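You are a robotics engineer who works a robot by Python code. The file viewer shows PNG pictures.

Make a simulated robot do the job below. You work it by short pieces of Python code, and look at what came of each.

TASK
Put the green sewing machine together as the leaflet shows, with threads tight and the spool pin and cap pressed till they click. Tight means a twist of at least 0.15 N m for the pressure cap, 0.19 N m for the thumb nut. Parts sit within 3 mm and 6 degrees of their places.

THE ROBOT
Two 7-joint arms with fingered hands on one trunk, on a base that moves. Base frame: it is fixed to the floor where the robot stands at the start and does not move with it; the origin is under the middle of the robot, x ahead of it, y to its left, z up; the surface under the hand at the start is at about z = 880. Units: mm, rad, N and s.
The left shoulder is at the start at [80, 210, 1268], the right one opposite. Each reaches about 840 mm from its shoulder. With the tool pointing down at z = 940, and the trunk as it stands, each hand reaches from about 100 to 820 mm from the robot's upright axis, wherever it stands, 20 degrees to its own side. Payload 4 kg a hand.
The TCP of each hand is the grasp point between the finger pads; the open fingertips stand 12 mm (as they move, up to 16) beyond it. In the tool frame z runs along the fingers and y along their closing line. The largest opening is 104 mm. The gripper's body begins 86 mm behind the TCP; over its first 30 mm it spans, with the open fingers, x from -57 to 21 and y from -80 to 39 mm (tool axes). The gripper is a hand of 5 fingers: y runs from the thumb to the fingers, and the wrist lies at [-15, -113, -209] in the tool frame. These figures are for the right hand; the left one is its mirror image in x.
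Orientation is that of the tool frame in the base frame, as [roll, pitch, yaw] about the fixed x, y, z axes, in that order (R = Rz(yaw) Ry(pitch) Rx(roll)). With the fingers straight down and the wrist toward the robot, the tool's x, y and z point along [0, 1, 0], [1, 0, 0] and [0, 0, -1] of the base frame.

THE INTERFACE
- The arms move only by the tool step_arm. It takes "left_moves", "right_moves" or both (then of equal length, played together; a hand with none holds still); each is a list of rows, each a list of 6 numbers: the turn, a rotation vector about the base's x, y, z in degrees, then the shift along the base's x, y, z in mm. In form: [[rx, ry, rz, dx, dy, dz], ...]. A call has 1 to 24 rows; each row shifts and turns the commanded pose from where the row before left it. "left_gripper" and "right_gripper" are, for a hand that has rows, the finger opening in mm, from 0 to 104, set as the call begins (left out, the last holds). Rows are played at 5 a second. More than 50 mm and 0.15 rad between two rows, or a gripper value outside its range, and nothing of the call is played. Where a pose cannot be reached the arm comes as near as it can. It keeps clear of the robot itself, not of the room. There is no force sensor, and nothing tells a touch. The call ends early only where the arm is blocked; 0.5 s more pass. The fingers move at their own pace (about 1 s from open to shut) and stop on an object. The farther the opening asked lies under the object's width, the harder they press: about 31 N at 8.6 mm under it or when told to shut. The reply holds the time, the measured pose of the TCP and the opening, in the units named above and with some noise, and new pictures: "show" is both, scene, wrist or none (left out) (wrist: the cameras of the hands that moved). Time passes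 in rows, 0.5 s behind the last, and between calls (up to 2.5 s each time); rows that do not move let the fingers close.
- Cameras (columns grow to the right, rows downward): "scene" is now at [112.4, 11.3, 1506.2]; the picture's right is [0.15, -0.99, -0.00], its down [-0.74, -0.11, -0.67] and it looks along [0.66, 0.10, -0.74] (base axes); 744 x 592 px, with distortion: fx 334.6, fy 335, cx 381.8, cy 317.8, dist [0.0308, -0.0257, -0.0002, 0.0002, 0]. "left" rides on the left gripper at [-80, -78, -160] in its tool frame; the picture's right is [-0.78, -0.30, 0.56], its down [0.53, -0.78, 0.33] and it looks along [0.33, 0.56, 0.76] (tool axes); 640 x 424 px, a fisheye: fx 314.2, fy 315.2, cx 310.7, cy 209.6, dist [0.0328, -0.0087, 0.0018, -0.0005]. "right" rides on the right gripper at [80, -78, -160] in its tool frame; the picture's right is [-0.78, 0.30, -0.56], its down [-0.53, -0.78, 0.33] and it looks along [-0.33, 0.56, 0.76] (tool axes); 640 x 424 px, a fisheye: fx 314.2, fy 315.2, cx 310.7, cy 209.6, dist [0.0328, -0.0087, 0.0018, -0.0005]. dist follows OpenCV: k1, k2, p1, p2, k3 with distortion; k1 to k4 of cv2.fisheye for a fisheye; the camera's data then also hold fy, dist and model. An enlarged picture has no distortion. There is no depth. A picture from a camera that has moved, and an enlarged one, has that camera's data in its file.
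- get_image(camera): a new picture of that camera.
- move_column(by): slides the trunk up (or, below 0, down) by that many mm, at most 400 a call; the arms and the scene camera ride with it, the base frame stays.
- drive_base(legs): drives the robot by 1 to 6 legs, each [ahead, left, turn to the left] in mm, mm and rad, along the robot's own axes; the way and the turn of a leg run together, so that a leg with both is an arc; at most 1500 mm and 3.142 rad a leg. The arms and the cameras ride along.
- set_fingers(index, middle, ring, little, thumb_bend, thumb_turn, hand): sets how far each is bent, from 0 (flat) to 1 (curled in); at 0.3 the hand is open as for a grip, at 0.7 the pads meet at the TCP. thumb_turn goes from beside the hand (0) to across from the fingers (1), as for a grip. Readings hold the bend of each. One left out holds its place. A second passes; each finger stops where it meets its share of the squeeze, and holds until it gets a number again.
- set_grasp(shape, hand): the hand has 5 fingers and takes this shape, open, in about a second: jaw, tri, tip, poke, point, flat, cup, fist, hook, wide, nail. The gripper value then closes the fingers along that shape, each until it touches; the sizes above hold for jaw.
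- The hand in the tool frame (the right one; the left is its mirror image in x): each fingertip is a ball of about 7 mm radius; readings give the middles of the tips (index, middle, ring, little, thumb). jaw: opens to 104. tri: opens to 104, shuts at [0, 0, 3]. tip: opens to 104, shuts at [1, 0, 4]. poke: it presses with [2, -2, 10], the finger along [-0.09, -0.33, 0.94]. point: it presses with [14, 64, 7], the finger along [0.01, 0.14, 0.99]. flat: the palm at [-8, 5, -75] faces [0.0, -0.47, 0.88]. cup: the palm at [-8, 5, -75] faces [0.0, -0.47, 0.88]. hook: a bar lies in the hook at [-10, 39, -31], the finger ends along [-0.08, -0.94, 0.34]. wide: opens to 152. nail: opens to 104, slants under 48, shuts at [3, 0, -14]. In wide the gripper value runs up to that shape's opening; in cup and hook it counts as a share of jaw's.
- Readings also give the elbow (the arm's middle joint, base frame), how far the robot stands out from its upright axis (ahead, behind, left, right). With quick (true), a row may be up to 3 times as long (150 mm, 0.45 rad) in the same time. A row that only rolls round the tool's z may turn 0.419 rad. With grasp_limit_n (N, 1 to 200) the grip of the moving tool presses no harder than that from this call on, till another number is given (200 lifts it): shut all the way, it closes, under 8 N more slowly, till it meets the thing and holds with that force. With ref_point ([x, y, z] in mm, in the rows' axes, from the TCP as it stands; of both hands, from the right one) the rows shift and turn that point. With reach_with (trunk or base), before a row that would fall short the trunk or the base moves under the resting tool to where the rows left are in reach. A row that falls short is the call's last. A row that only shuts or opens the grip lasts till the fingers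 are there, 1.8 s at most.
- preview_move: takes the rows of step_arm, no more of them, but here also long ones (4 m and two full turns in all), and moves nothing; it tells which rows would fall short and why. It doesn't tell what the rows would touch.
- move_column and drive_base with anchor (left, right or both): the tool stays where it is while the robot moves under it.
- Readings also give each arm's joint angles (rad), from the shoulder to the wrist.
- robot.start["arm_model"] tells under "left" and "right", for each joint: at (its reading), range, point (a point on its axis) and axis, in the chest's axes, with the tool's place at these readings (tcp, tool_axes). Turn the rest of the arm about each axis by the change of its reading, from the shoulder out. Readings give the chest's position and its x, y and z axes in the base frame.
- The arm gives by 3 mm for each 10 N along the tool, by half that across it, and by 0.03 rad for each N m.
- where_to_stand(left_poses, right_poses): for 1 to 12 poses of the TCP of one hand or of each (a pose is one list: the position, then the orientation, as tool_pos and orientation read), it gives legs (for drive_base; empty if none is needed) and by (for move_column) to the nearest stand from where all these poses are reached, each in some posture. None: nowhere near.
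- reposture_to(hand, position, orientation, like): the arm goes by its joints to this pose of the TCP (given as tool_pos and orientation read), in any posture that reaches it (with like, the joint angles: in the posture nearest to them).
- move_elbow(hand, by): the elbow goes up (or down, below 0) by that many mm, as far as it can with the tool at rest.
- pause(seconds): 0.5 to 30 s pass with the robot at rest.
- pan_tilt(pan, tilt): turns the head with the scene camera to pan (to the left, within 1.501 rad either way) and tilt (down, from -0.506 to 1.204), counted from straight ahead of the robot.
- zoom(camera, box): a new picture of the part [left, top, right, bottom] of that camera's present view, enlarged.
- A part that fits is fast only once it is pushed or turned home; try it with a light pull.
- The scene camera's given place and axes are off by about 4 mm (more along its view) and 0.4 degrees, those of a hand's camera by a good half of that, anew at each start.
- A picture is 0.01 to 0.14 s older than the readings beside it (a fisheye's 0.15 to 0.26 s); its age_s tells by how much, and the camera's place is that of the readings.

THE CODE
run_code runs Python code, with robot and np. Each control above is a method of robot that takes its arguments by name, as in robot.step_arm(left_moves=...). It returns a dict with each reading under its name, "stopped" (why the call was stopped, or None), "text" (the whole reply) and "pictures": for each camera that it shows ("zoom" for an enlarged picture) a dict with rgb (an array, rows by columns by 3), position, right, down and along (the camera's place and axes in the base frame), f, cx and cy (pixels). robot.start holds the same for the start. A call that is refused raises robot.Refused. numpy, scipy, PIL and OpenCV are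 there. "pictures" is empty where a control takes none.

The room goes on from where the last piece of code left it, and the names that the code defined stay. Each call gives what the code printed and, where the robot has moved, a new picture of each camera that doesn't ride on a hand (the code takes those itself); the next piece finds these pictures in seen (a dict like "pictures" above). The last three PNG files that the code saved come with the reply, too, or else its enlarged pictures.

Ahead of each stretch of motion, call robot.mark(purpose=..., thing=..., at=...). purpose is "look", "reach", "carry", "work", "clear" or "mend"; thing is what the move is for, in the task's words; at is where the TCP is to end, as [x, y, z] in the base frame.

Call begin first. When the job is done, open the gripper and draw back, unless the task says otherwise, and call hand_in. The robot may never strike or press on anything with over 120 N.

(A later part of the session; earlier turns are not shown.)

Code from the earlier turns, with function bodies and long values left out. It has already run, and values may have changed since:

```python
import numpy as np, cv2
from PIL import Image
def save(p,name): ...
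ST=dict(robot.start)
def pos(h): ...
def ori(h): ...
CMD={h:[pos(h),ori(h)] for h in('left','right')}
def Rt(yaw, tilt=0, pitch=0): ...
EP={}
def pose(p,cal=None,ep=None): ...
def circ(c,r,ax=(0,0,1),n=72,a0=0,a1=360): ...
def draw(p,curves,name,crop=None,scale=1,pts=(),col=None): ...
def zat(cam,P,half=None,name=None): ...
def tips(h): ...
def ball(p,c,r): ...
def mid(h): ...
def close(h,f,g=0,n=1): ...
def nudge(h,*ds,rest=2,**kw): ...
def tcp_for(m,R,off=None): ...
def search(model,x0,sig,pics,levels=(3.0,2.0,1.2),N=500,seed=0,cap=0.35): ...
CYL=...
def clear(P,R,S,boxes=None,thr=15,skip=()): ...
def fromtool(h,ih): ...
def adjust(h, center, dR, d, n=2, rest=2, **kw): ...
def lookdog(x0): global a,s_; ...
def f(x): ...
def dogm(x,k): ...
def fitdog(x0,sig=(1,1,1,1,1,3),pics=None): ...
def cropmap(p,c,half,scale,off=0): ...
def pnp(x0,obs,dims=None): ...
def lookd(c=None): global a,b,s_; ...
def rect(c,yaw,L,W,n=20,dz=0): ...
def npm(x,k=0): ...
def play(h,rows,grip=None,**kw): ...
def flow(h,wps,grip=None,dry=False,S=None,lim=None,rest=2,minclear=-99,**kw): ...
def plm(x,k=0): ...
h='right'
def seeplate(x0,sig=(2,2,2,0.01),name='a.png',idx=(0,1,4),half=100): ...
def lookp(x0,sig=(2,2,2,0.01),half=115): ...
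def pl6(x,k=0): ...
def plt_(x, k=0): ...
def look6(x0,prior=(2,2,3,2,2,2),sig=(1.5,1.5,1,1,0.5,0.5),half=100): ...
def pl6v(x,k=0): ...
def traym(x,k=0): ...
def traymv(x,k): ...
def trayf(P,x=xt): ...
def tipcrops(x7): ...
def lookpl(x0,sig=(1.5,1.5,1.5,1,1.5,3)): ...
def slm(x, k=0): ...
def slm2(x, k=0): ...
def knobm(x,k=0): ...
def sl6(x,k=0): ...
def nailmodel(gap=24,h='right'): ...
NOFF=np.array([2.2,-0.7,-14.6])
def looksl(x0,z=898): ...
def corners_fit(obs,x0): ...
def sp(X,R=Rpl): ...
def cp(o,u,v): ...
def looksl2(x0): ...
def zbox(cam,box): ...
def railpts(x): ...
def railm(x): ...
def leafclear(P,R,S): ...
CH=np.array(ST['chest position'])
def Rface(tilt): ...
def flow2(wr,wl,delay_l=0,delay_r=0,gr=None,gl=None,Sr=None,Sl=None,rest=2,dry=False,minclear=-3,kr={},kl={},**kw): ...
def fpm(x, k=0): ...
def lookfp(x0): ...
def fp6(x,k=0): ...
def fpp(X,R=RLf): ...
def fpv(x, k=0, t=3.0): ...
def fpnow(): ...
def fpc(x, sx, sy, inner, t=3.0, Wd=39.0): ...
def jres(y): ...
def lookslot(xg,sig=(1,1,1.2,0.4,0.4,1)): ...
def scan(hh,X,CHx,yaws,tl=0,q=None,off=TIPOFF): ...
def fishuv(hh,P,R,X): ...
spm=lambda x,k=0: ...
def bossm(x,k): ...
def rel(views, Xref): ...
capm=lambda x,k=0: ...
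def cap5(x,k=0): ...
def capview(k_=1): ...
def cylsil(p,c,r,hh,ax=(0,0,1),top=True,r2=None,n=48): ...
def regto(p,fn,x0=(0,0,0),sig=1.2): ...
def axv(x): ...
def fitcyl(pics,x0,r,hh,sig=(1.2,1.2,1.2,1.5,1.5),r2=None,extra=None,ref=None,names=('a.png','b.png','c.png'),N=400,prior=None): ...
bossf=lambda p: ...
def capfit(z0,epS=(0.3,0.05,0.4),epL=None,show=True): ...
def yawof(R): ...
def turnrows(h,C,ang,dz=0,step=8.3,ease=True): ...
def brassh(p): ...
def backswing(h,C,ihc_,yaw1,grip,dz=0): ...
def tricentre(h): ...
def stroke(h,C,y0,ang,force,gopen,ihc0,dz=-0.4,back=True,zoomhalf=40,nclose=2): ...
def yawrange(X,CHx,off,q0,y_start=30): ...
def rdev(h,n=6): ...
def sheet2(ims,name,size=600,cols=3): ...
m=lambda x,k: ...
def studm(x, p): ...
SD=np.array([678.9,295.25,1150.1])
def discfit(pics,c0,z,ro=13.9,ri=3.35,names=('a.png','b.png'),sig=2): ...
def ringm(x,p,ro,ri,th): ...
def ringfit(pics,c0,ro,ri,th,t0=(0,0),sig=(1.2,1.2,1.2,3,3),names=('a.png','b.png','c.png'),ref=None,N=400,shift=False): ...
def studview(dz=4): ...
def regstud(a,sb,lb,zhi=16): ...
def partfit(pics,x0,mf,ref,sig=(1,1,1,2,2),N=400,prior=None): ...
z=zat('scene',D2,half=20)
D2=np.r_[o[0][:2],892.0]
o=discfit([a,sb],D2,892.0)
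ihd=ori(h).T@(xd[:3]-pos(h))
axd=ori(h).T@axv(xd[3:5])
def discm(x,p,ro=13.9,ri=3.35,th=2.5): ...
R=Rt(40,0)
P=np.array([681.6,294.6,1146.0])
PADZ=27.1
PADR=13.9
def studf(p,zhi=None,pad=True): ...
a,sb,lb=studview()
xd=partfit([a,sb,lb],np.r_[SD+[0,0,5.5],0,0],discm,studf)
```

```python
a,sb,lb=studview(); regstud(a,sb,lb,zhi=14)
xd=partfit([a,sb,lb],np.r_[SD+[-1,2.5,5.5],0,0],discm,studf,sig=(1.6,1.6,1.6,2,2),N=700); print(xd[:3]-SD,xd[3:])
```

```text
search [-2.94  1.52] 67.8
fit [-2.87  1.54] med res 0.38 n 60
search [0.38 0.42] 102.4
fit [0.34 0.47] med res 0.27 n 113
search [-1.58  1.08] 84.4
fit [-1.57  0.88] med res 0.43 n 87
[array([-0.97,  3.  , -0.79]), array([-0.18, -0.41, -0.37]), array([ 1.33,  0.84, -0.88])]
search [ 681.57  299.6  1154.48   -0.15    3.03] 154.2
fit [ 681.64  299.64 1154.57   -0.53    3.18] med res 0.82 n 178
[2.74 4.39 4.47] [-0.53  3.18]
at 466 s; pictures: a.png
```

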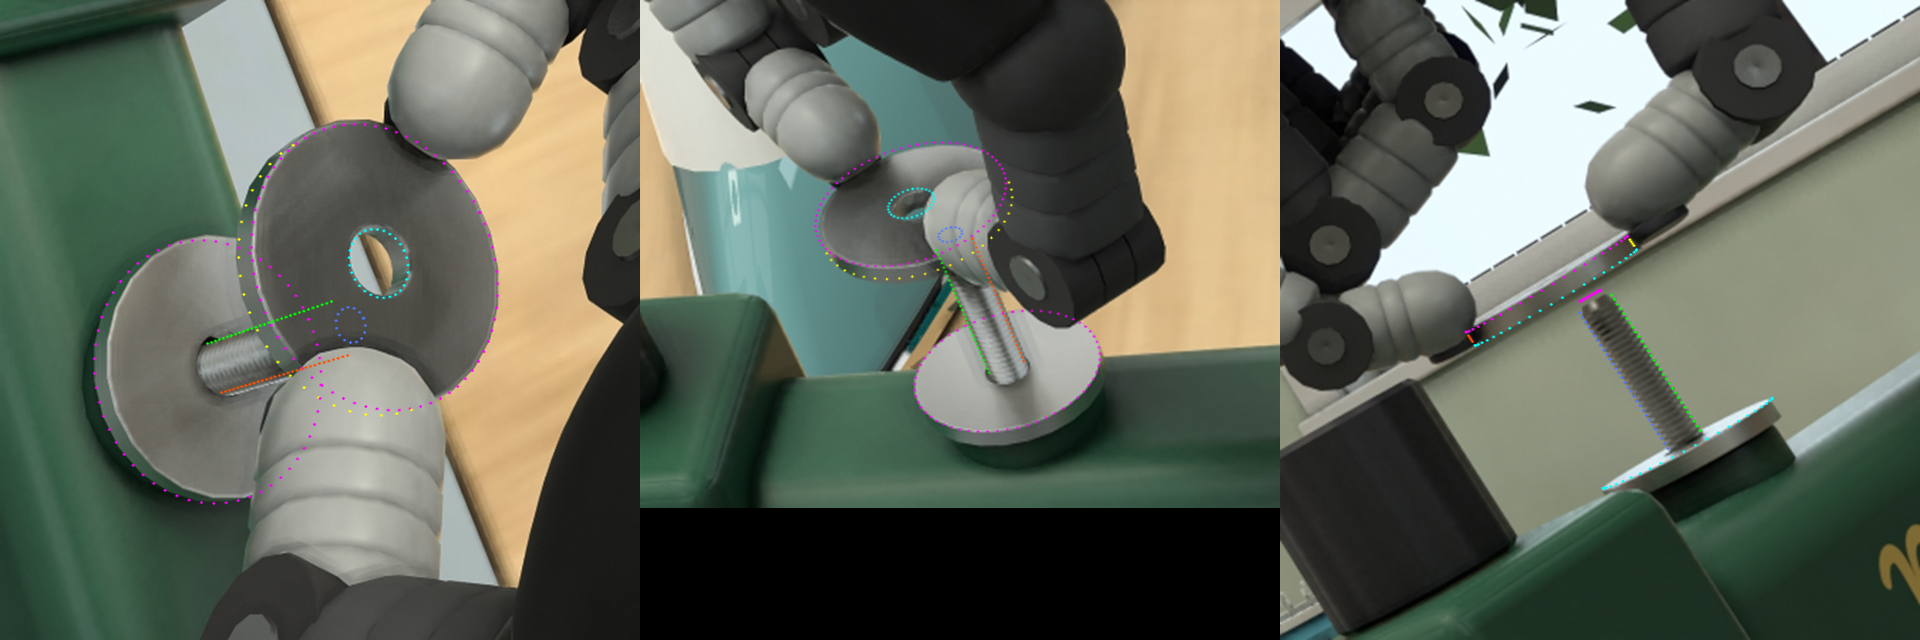

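```python
EP[a['ep']]=np.r_[-2.2,3.58,-1.56,0,0,0]
d3=rel([(a,(367,324),(379,260)),(sb,(360.4,272),(319.7,239.5)),(lb,(311,297),(268.6,277.8))],SD)
```

```text
rel (base) [1.2  4.52 5.14] miss [0.93, 1.01, 0.68]
at 466 s; pictures: none, as the robot has not moved
```

```python
nudge(h,[-0.8,-1.7,-0.5],[-0.4,-1.0,-0.5],rest=2)
a,sb,lb=studview(); regstud(a,sb,lb,zhi=14)
xd=partfit([a,sb,lb],np.r_[SD+[0,0,4],0,0],discm,studf,sig=(1.3,1.3,1,2,2),N=700); print(xd[:3]-SD,xd[3:])
```

```text
right t 467.2 pos [ 680.4  294.2 1146.1] dev [-0.   2.3  1.1] rot dev [-0.06  0.07  0.06] gap 20.4
search [ 0.05 -2.73] 64.1
fit [ 0.08 -2.68] med res 0.38 n 70
search [-0.06  0.55] 91.1
fit [-0.12  0.57] med res 0.17 n 93
search [-1.4   0.12] 89.2
fit [-1.43 -0.11] med res 0.21 n 87
[array([ 2.25, -0.3 ,  1.41]), array([-0.37,  0.01, -0.45]), array([1.22, 0.74, 0.11])]
search [ 681.33  295.5  1154.43   -1.42    3.35] 147.4
fit [ 681.48  295.46 1154.32   -1.17    2.61] med res 0.7 n 171
[2.58 0.21 4.22] [-1.17  2.61]
at 467 s; pictures: scene, a.png
```

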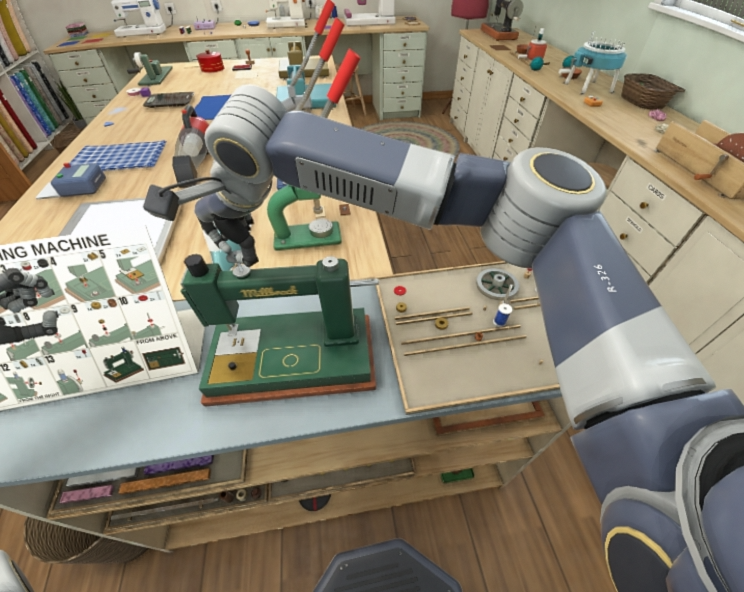

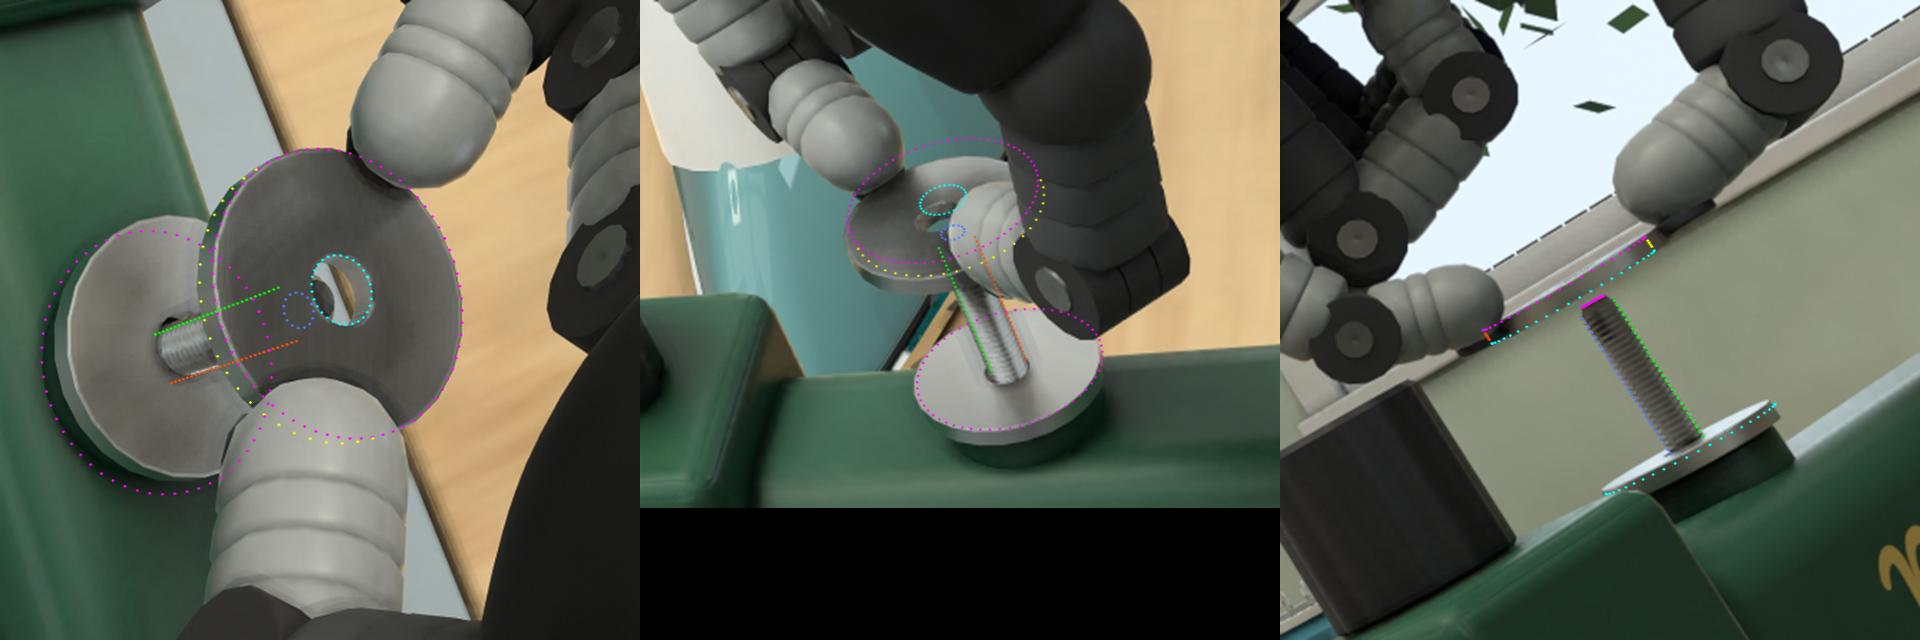

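```python
d3=rel([(a,(319,298),(342,290)),(sb,(363,275),(346.4,252.3)),(lb,(313,302),(295.6,278.3))],SD)
Image.fromarray(np.hstack([cv2.resize(a['rgb'][220:380,250:410],(640,640),interpolation=cv2.INTER_CUBIC),cv2.resize(sb['rgb'][180:340,270:430],(640,640),interpolation=cv2.INTER_CUBIC),cv2.resize(lb['rgb'][190:390,205:405],(640,640),interpolation=cv2.INTER_CUBIC)])).save('a.png')
```

```text
rel (base) [-0.27  0.41  4.36] miss [0.41, 0.35, 0.3]
at 467 s; pictures: a.png
```

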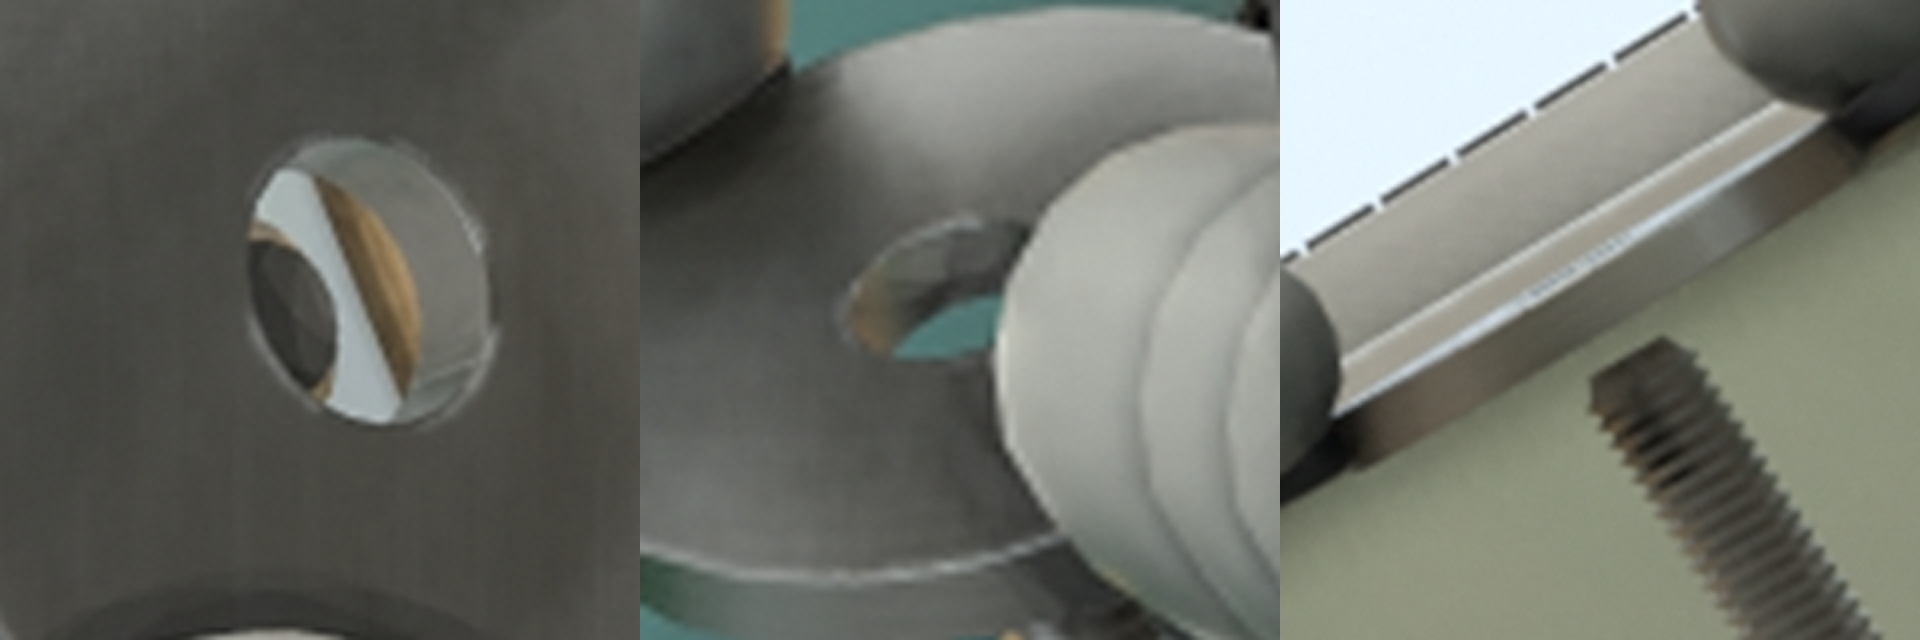

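```python
nudge(h,[0.1,-0.2,-2],[0,0,-2.5],[0,0,-2.5],rest=2)
a,sb,lb=studview(-2); sheet2([a['rgb'],sb['rgb'],lb['rgb']],'a.png')
```

```text
right t 468.3 pos [ 681.1  293.2 1139.6] dev [0.6 1.5 1.6] rot dev [-0.06  0.07  0.06] gap 20.4
at 468 s; pictures: scene, a.png
```

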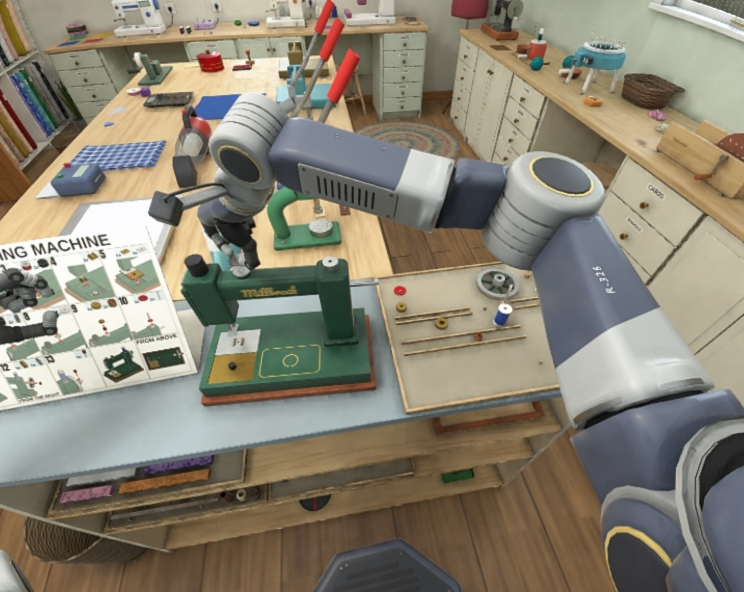

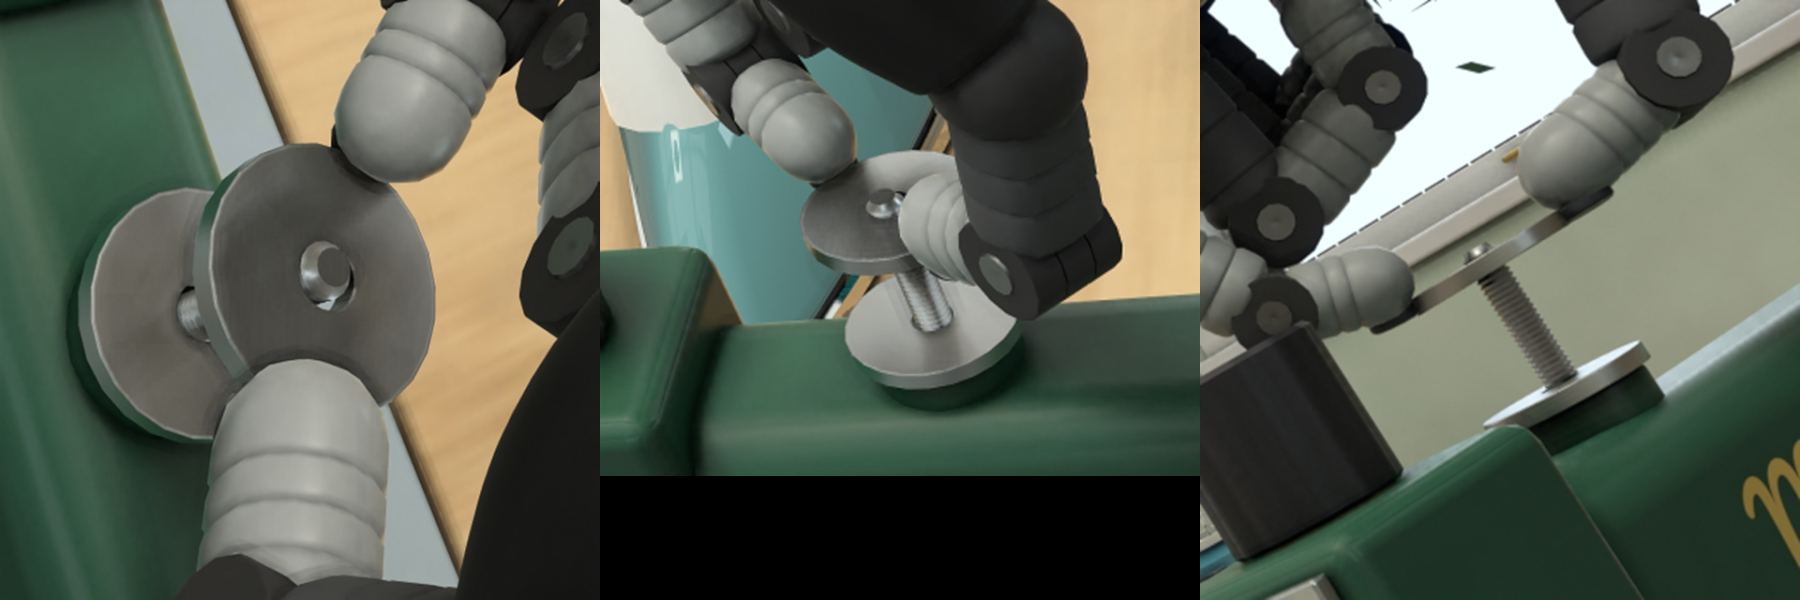

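```python
nudge(h,[0,0.2,-5],[0,0.2,-7],[0,0,-5],[0,0,-3],rest=2)
lb=zat('left',SD-[0,0,15],half=22); save(lb,'a.png')
TS=np.array([620.7,-153.3,901.8]); z=zat('scene',TS-[0,0,5],half=14); draw(z,cylsil(z,TS,8.5,12.2),'b.png'); save(z,'c.png')
```

```text
right t 469.6 pos [ 680.2  292.5 1118. ] dev [-0.3  0.4  0. ] rot dev [-0.06  0.07  0.06] gap 20.3
at 470 s; pictures: scene, a.png, b.png, c.png
```

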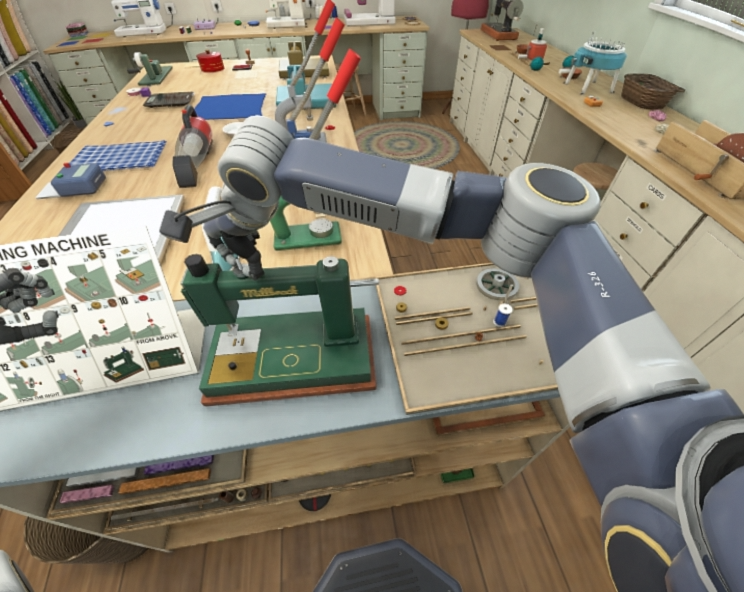

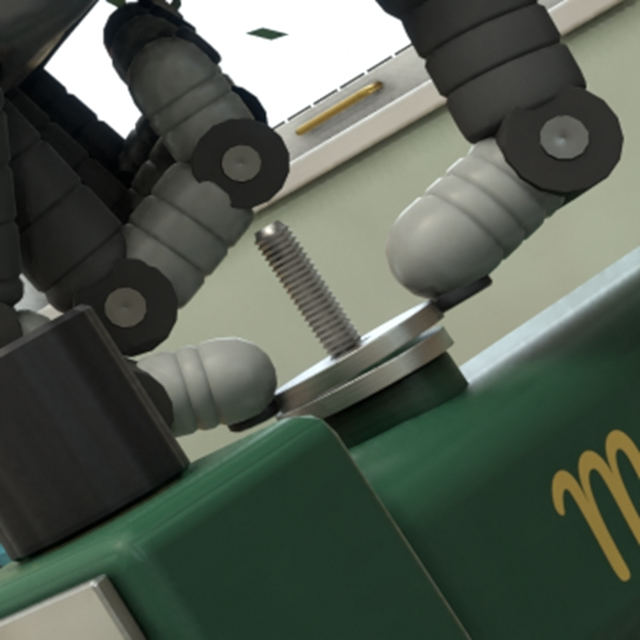

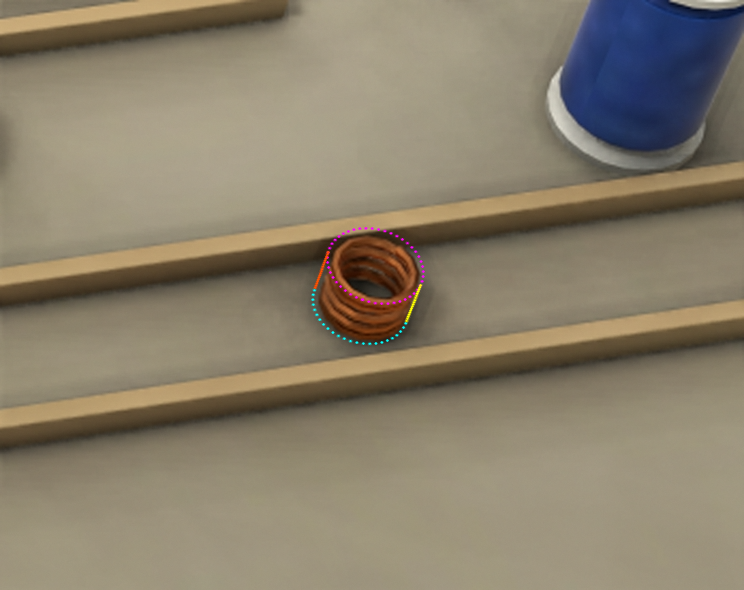

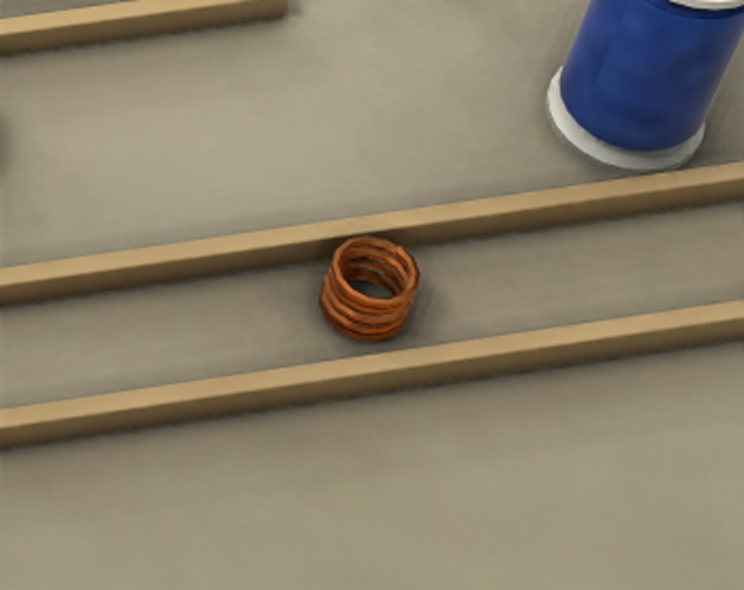

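```python
m=lambda x,k:cylsil(z,[x[0],x[1],x[2]],x[3],x[2]-889.6)+[circ([x[0],x[1],x[2]],x[3]-2,n=36)]
m=lambda x,k:[circ([x[0],x[1],x[2]],x[3],n=48),circ([x[0],x[1],x[2]],x[3]-2,n=36),cylsil(z,[x[0],x[1],x[2]],x[3],x[2]-889.6)[1]]
x=search(m,[620.3,-153.2,901.2,7.5],[0.7,0.7,0.7,0.3],[z],N=300); draw(z,m(x,0),'b.png'); TS=x[:3].copy(); TSr=x[3]
for yw in (60,70,78,88,100,-80,-92,-100):
    R=Rt(yw,0); P=tcp_for(np.r_[TS[:2],897.8],R,NOFF); print(yw,clear(P,R,nailmodel(26),thr=8,skip=('tspring',)))
print(scan('right',np.r_[TS[:2],897.8],CH,[40,50,60,70,78,88,100],off=NOFF,q=np.array([1.625,1.0,-1.6,1.557,1.487,-1.084,-0.883])))
print(scan('right',np.r_[TS[:2],897.8],CH,[20,0,-20,-40,-60,-80,-92,-100],off=NOFF,q=np.array([1.625,1.0,-1.6,1.557,1.487,-1.084,-0.883])))
```

```text
search [ 620.58 -153.72  900.25    7.95] 93.2
60 {'d3': (-3.5, [2, 19, -14]), 'd4': (-2.5, [1, -26, -17])}
70 {'d3': (-1.0, [3, 24, -17]), 'd4': (-0.4, [1, -32, -19])}
78 {'d3': (1.7, [3, 24, -17]), 'd4': (2.4, [1, -45, -23])}
88 {'d3': (4.6, [1, -20, -15]), 'd4': (6.4, [3, 24, -17])}
100 {'spool': (1.2, [1, -48, -55]), 'd3': (-0.0, [1, -32, -19]), 'd4': (1.4, [3, 30, -19])}
-80 {'spool': (-4.1, [7, 55, -38]), 'd3': (-0.0, [3, 24, -17]), 'd4': (1.3, [1, -32, -19])}
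-92 {'spool': (5.7, [7, 55, -38]), 'd3': (4.5, [3, 24, -17]), 'd4': (6.5, [1, -26, -17])}
-100 {'d3': (2.1, [1, -32, -19]), 'd4': (4.0, [3, 24, -17])}
40:ok0.60/0 50:ok0.65/0 60:ok0.72/0 70:ok0.79/0 78:ok0.73/5 88:ok0.64/5 100:ok0.51/5
20:ok0.53/0 0:ok0.54/0 -20:ok0.65/0 -40:ok0.60/5 -60:ok0.38/5 -80:ok0.19/5 -92:ok0.11/5 -100:ok0.06/5
at 470 s; pictures: b.png
```

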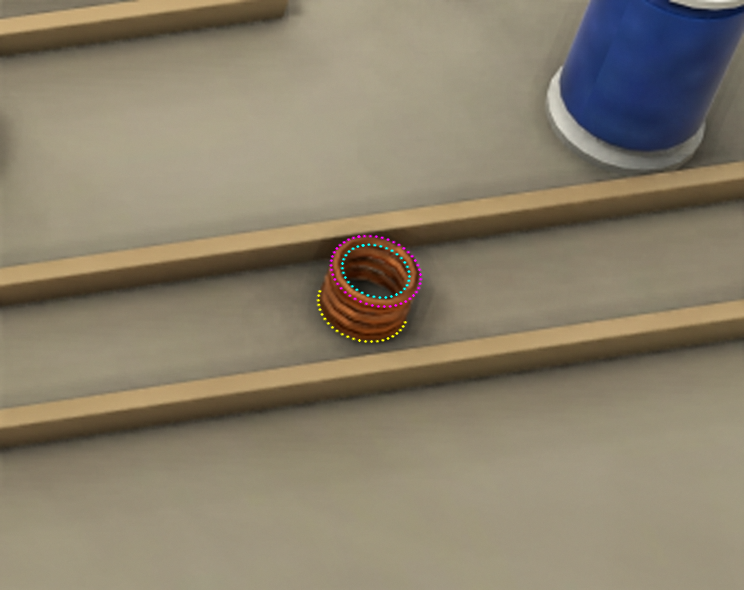

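```python
R=Rt(87,0); P=tcp_for(np.r_[TS[:2],897.4],R,np.array([1.5,-0.7,-14.6]))
robot.mark(purpose='clear',thing='second tension disc',at=[682,290,1165])
play(h,[[0,0,0,0.3,-0.4,0],[0,0,0,0.9,-1.1,6],[0,0,0,0,0,16]],grip=29,grasp_limit_n=200)
robot.mark(purpose='reach',thing='tension spring',at=[float(v) for v in P])
flow(h,[(CMD[h][0]+[0,-5,42],None),([650,90,1190],Rt(58,0)),([622,-120,1040],Rt(82,0)),(P+[0,0,60],R),(P+[0,0,18],R)],S=nailmodel(29),v0=18,minclear=-2)
a=zat('right',TS,half=50); sb=zat('scene',TS+[0,0,5],half=20); print(mid(h),ST['right_fingertips'])
def sprm(x,p): return [circ([x[0],x[1],900.4],7.9,n=48),circ([x[0],x[1],900.4],5.9,n=36),cylsil(p,[x[0],x[1],900.4],7.9,10.8)[1]]
for p_,n_ in ((a,'a.png'),(sb,'b.png')):
    x=search(lambda x,k:sprm(x,p_),TS[:2],[1.5,1.5],[p_],N=200); draw(p_,sprm(x,p_)+[ball(p_,t_,7) for t_ in tips(h)[[0,4]]],n_)
lb=zat('left',SD-[0,0,15],half=22); save(lb,'c.png')
```

```text
rows 17 near {} | every row is in reach
right t 475.9 pos [ 623.2 -154.   901.8] dev [ 1.08 -0.9   1.  ] rot dev [ 0.15 -0.06  0.1 ] gap 28.9
elbow [328.1, -275.1, 1132.3] [0.953, 1.107, -1.33, 0.942, 1.71, -1.492, -1.623]
[ 621.76 -153.51  915.8 ] [[1.5, 22.2, -13.3], [-8.6, -4.5, -47.1], [-24.9, -7.1, -55.7], [-37.3, -8.1, -62.3], [1.4, -21.3, -14.7]]
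search [ 619.71 -152.33] 75.3
search [ 620.23 -153.6 ] 87.3
at 476 s; pictures: scene, a.png, b.png, c.png
```

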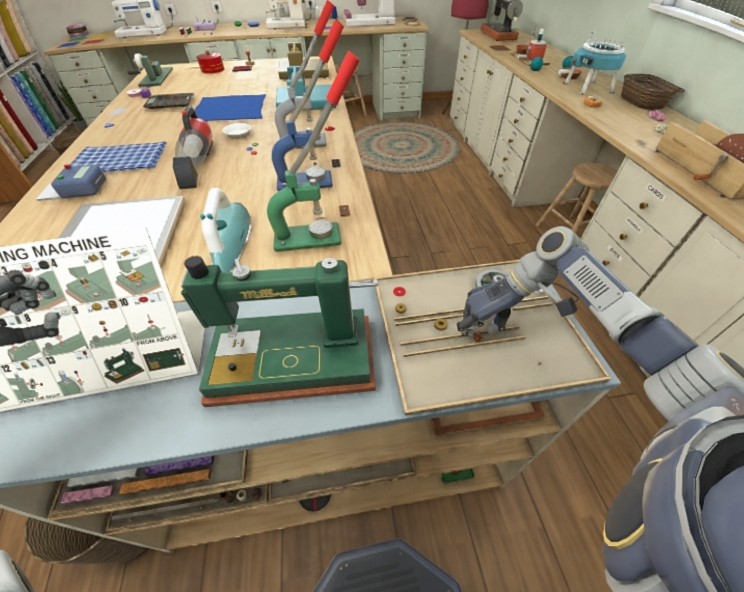

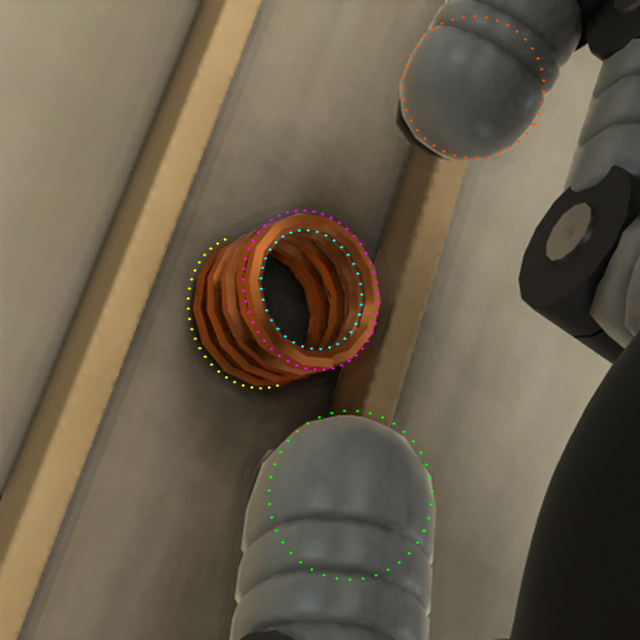

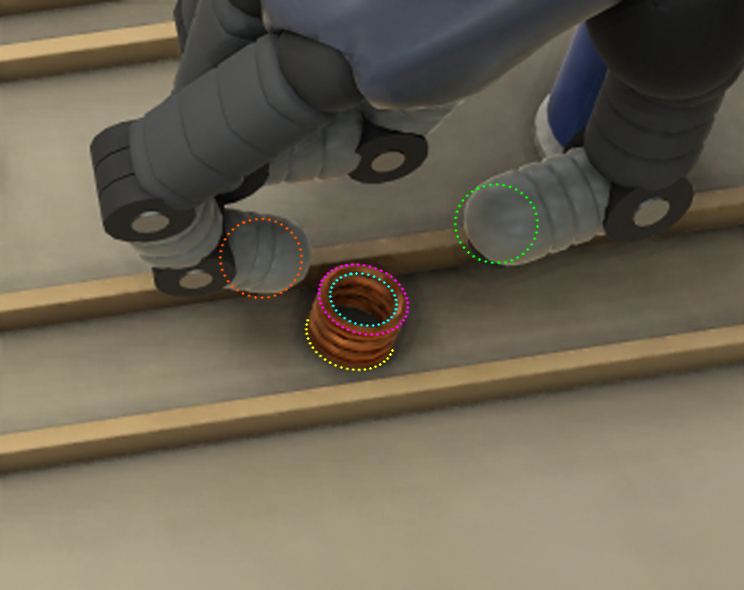

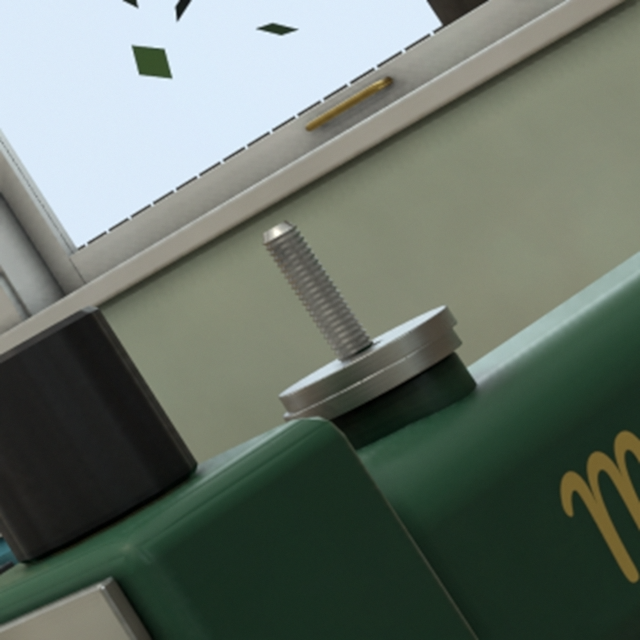

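```python
nudge(h,[-0.9,0.9,-8],[0,0,-6.5],[0,0,-3.7],rest=1); print(ST['right_fingertips'],mid(h))
close(h,5,n=2)
a=zat('right',TS,half=45); sb=zat('scene',TS+[0,0,0],half=18); sheet2([a['rgb'],sb['rgb']],'a.png')
```

```text
right t 477.5 pos [ 618.6 -150.8  883.8] dev [-2.62  1.4   1.2 ] rot dev [ 0.15 -0.06  0.1 ] gap 28.9
[[1.5, 22.2, -13.3], [-8.6, -4.5, -47.1], [-24.9, -7.1, -55.7], [-37.3, -8.1, -62.3], [1.4, -21.3, -14.7]] [ 617.16 -150.31  897.8 ]
right t 479.2 pos [ 618.2 -150.4  883.7] dev [-3.02  1.8   1.1 ] rot dev [ 0.15 -0.06  0.1 ] gap 5.8
tips [3.6, 8.9, -12.8] [3.7, -14.7, -14.6] mid [ 614.39 -153.15  897.39]
at 479 s; pictures: scene, a.png
```

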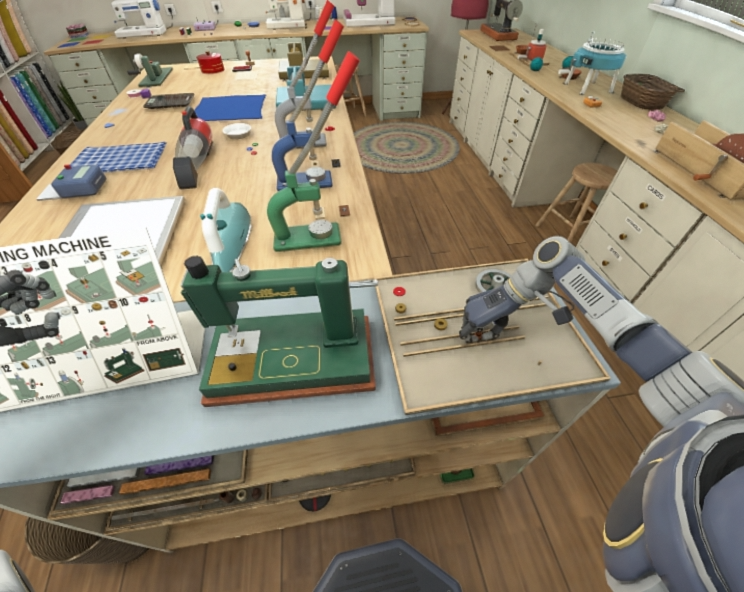

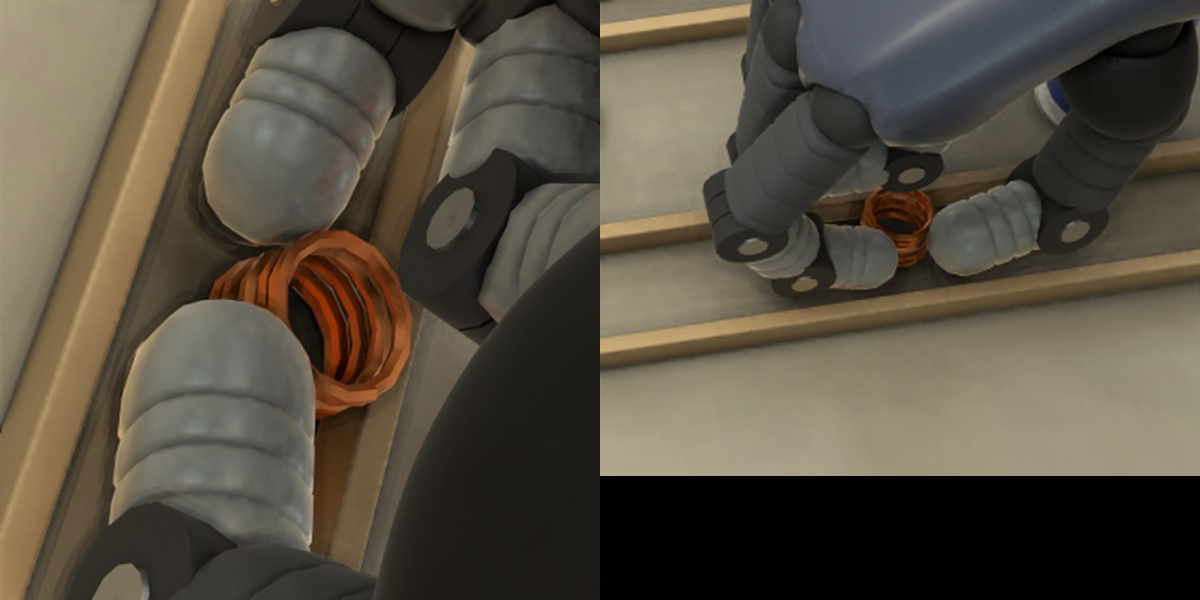

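```python
robot.mark(purpose='mend',thing='tension spring',at=[626,-152,883])
nudge(h,[0,0,0.3],[3,-0.5,0],rest=2,grip=26,grasp_limit_n=200); print(mid(h),ST['right_fingertips'])
a=zat('right',TS+[3,0,0],half=45); sb=zat('scene',TS+[3,0,0],half=18)
ims=[]
for p_ in (a,sb):
    x=search(lambda x,k:sprm(x,p_),TS[:2]+[4,0],[2,2],[p_],N=300); ims.append(draw(p_,sprm(x,p_)+[ball(p_,t_,7) for t_ in tips(h)[[0,4]]],None))
sheet2(ims,'a.png',size=700)
```

```text
right t 481.0 pos [ 623.4 -152.5  884.4] dev [-0.82  0.2   1.5 ] rot dev [ 0.15 -0.07 -0.01] gap 25.9
[ 621.09 -152.37  899.2 ] [[2.1, 20.3, -14.1], [-8.8, -4.2, -48.7], [-25.4, -7.5, -55.8], [-37.1, -7.9, -61.6], [2.5, -20.2, -15.5]]
search [ 624.49 -153.57] 76.5
search [ 623.48 -156.12] 88.2
at 481 s; pictures: scene, a.png
```

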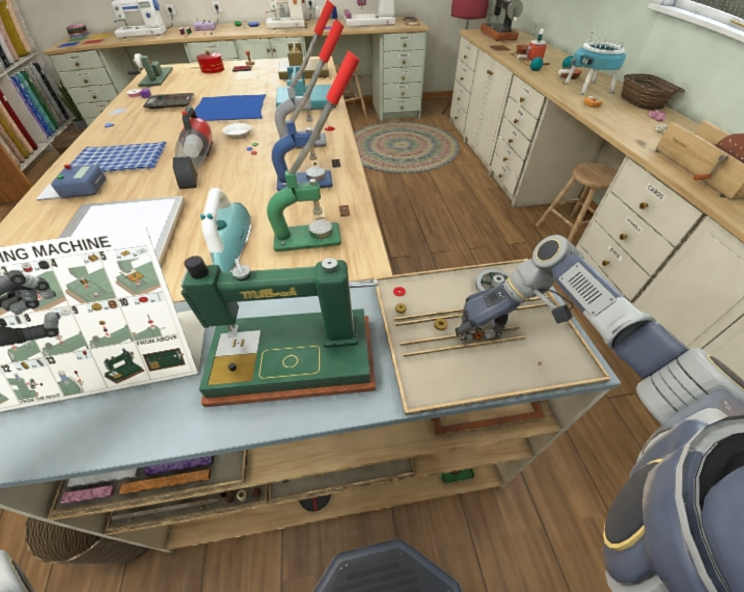

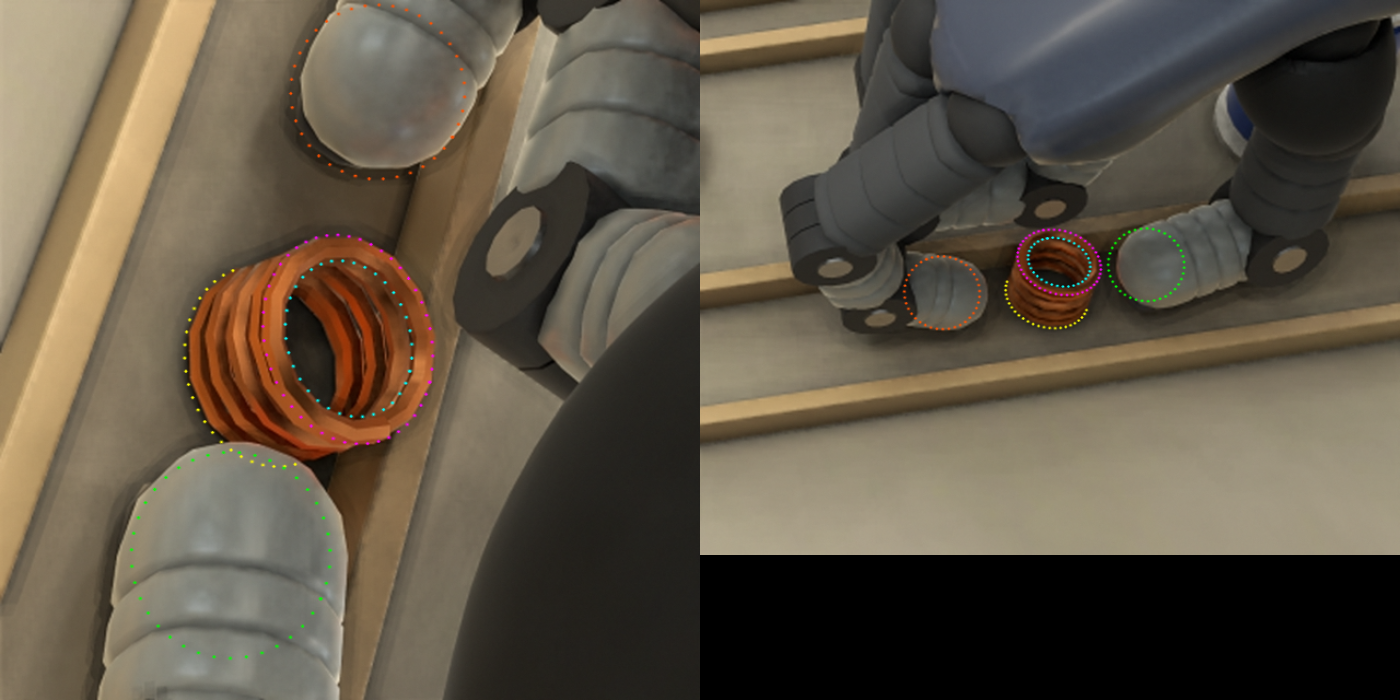

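```python
nudge(h,[2.2,-0.4,-0.5],[1.4,-0.3,-0.5],rest=2); print(mid(h),ST['right_fingertips'])
a=zat('right',TS+[3,0,0],half=45); sb=zat('scene',TS+[3,0,0],half=18)
ims=[]
for p_ in (a,sb):
    x=search(lambda x,k:sprm(x,p_),TS[:2]+[4,0],[2,2],[p_],N=300); ims.append(draw(p_,sprm(x,p_)+[ball(p_,t_,7) for t_ in tips(h)[[0,4]]],None))
sheet2(ims,'a.png',size=700)
```

```text
right t 481.9 pos [ 627.1 -153.   882.7] dev [-0.72  0.4   0.8 ] rot dev [ 0.15 -0.07 -0.01] gap 25.9
[ 624.79 -152.87  897.5 ] [[2.1, 20.3, -14.1], [-8.8, -4.2, -48.7], [-25.4, -7.5, -55.8], [-37.1, -7.9, -61.6], [2.5, -20.2, -15.5]]
search [ 623.66 -156.91] 80.3
search [ 623.54 -156.15] 83.9
at 482 s; pictures: scene, a.png
```

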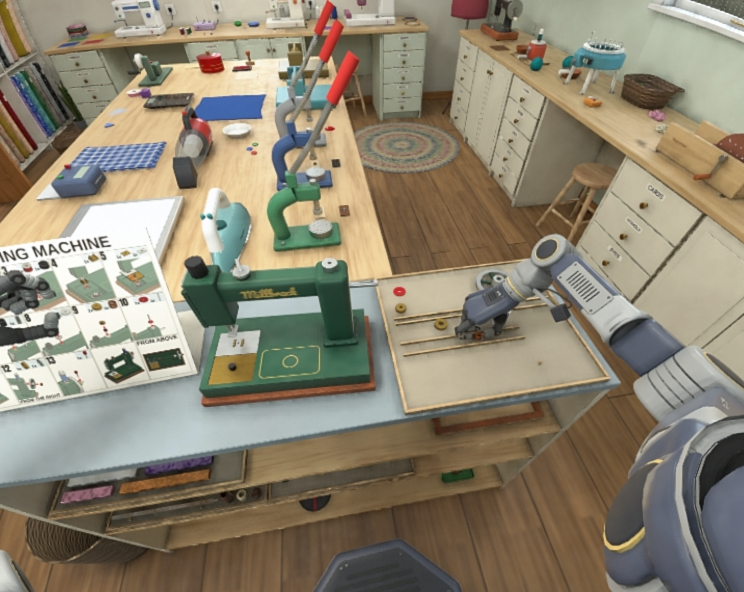

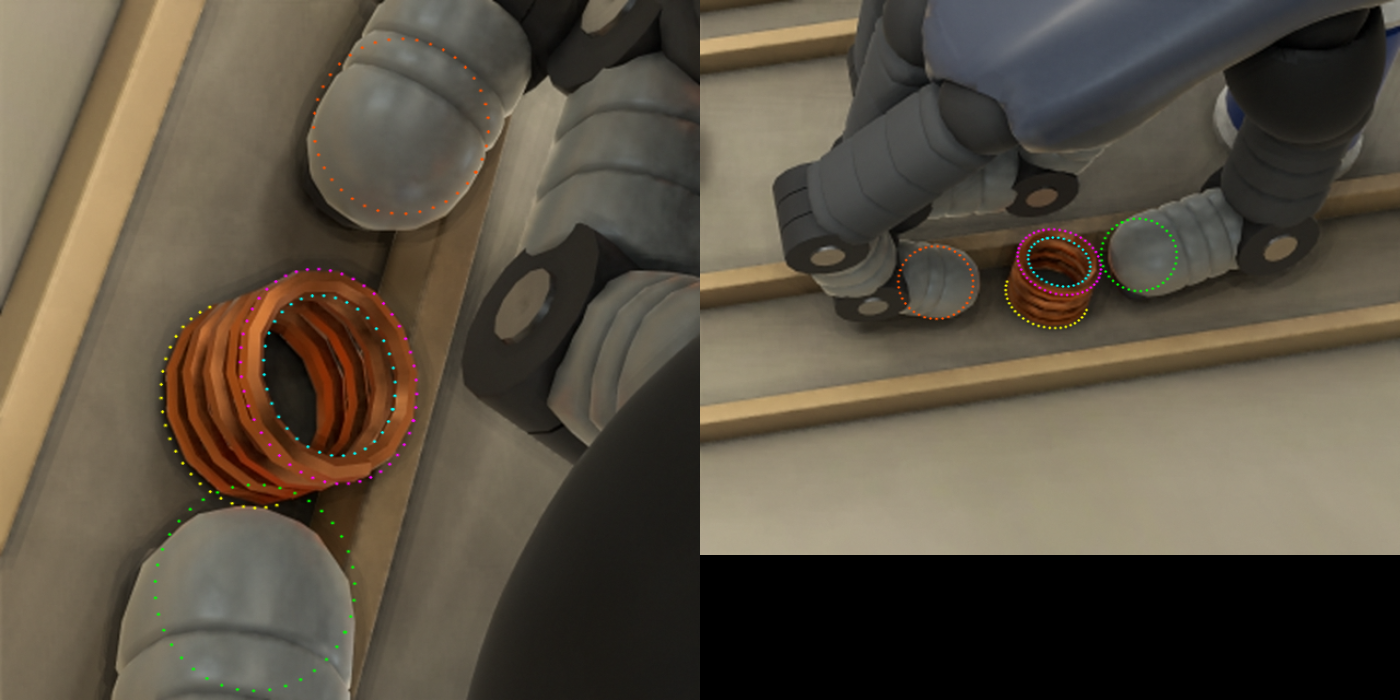

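```python
close(h,5,n=2)
if ST['right_finger_gap']>11:
    robot.mark(purpose='carry',thing='tension spring',at=[680,294,1150])
    nudge(h,[0,0,5],[0,0,8],[0,0,10],rest=1)
a=zat('right',mid(h),half=45); sb=zat('scene',mid(h),half=18); sheet2([a['rgb'],sb['rgb']],'a.png'); print(mid(h),ST['right_fingertips'])
```

```text
right t 482.8 pos [ 626.9 -152.5  883. ] dev [-0.92  0.9   1.1 ] rot dev [ 0.15 -0.06  0.1 ] gap 12.6
tips [3.0, 12.1, -13.1] [2.7, -16.1, -13.8] mid [ 623.94 -154.39  896.44]
right t 483.9 pos [ 626.2 -154.   906.9] dev [-1.62 -0.6   2.  ] rot dev [ 0.15 -0.07 -0.01] gap 12.2
[ 622.98 -155.02  920.79] [[3.0, 12.1, -13.1], [-9.4, -3.9, -53.3], [-24.7, -5.9, -60.6], [-36.3, -8.2, -65.6], [3.3, -14.4, -14.7]]
at 484 s; pictures: scene, a.png
```

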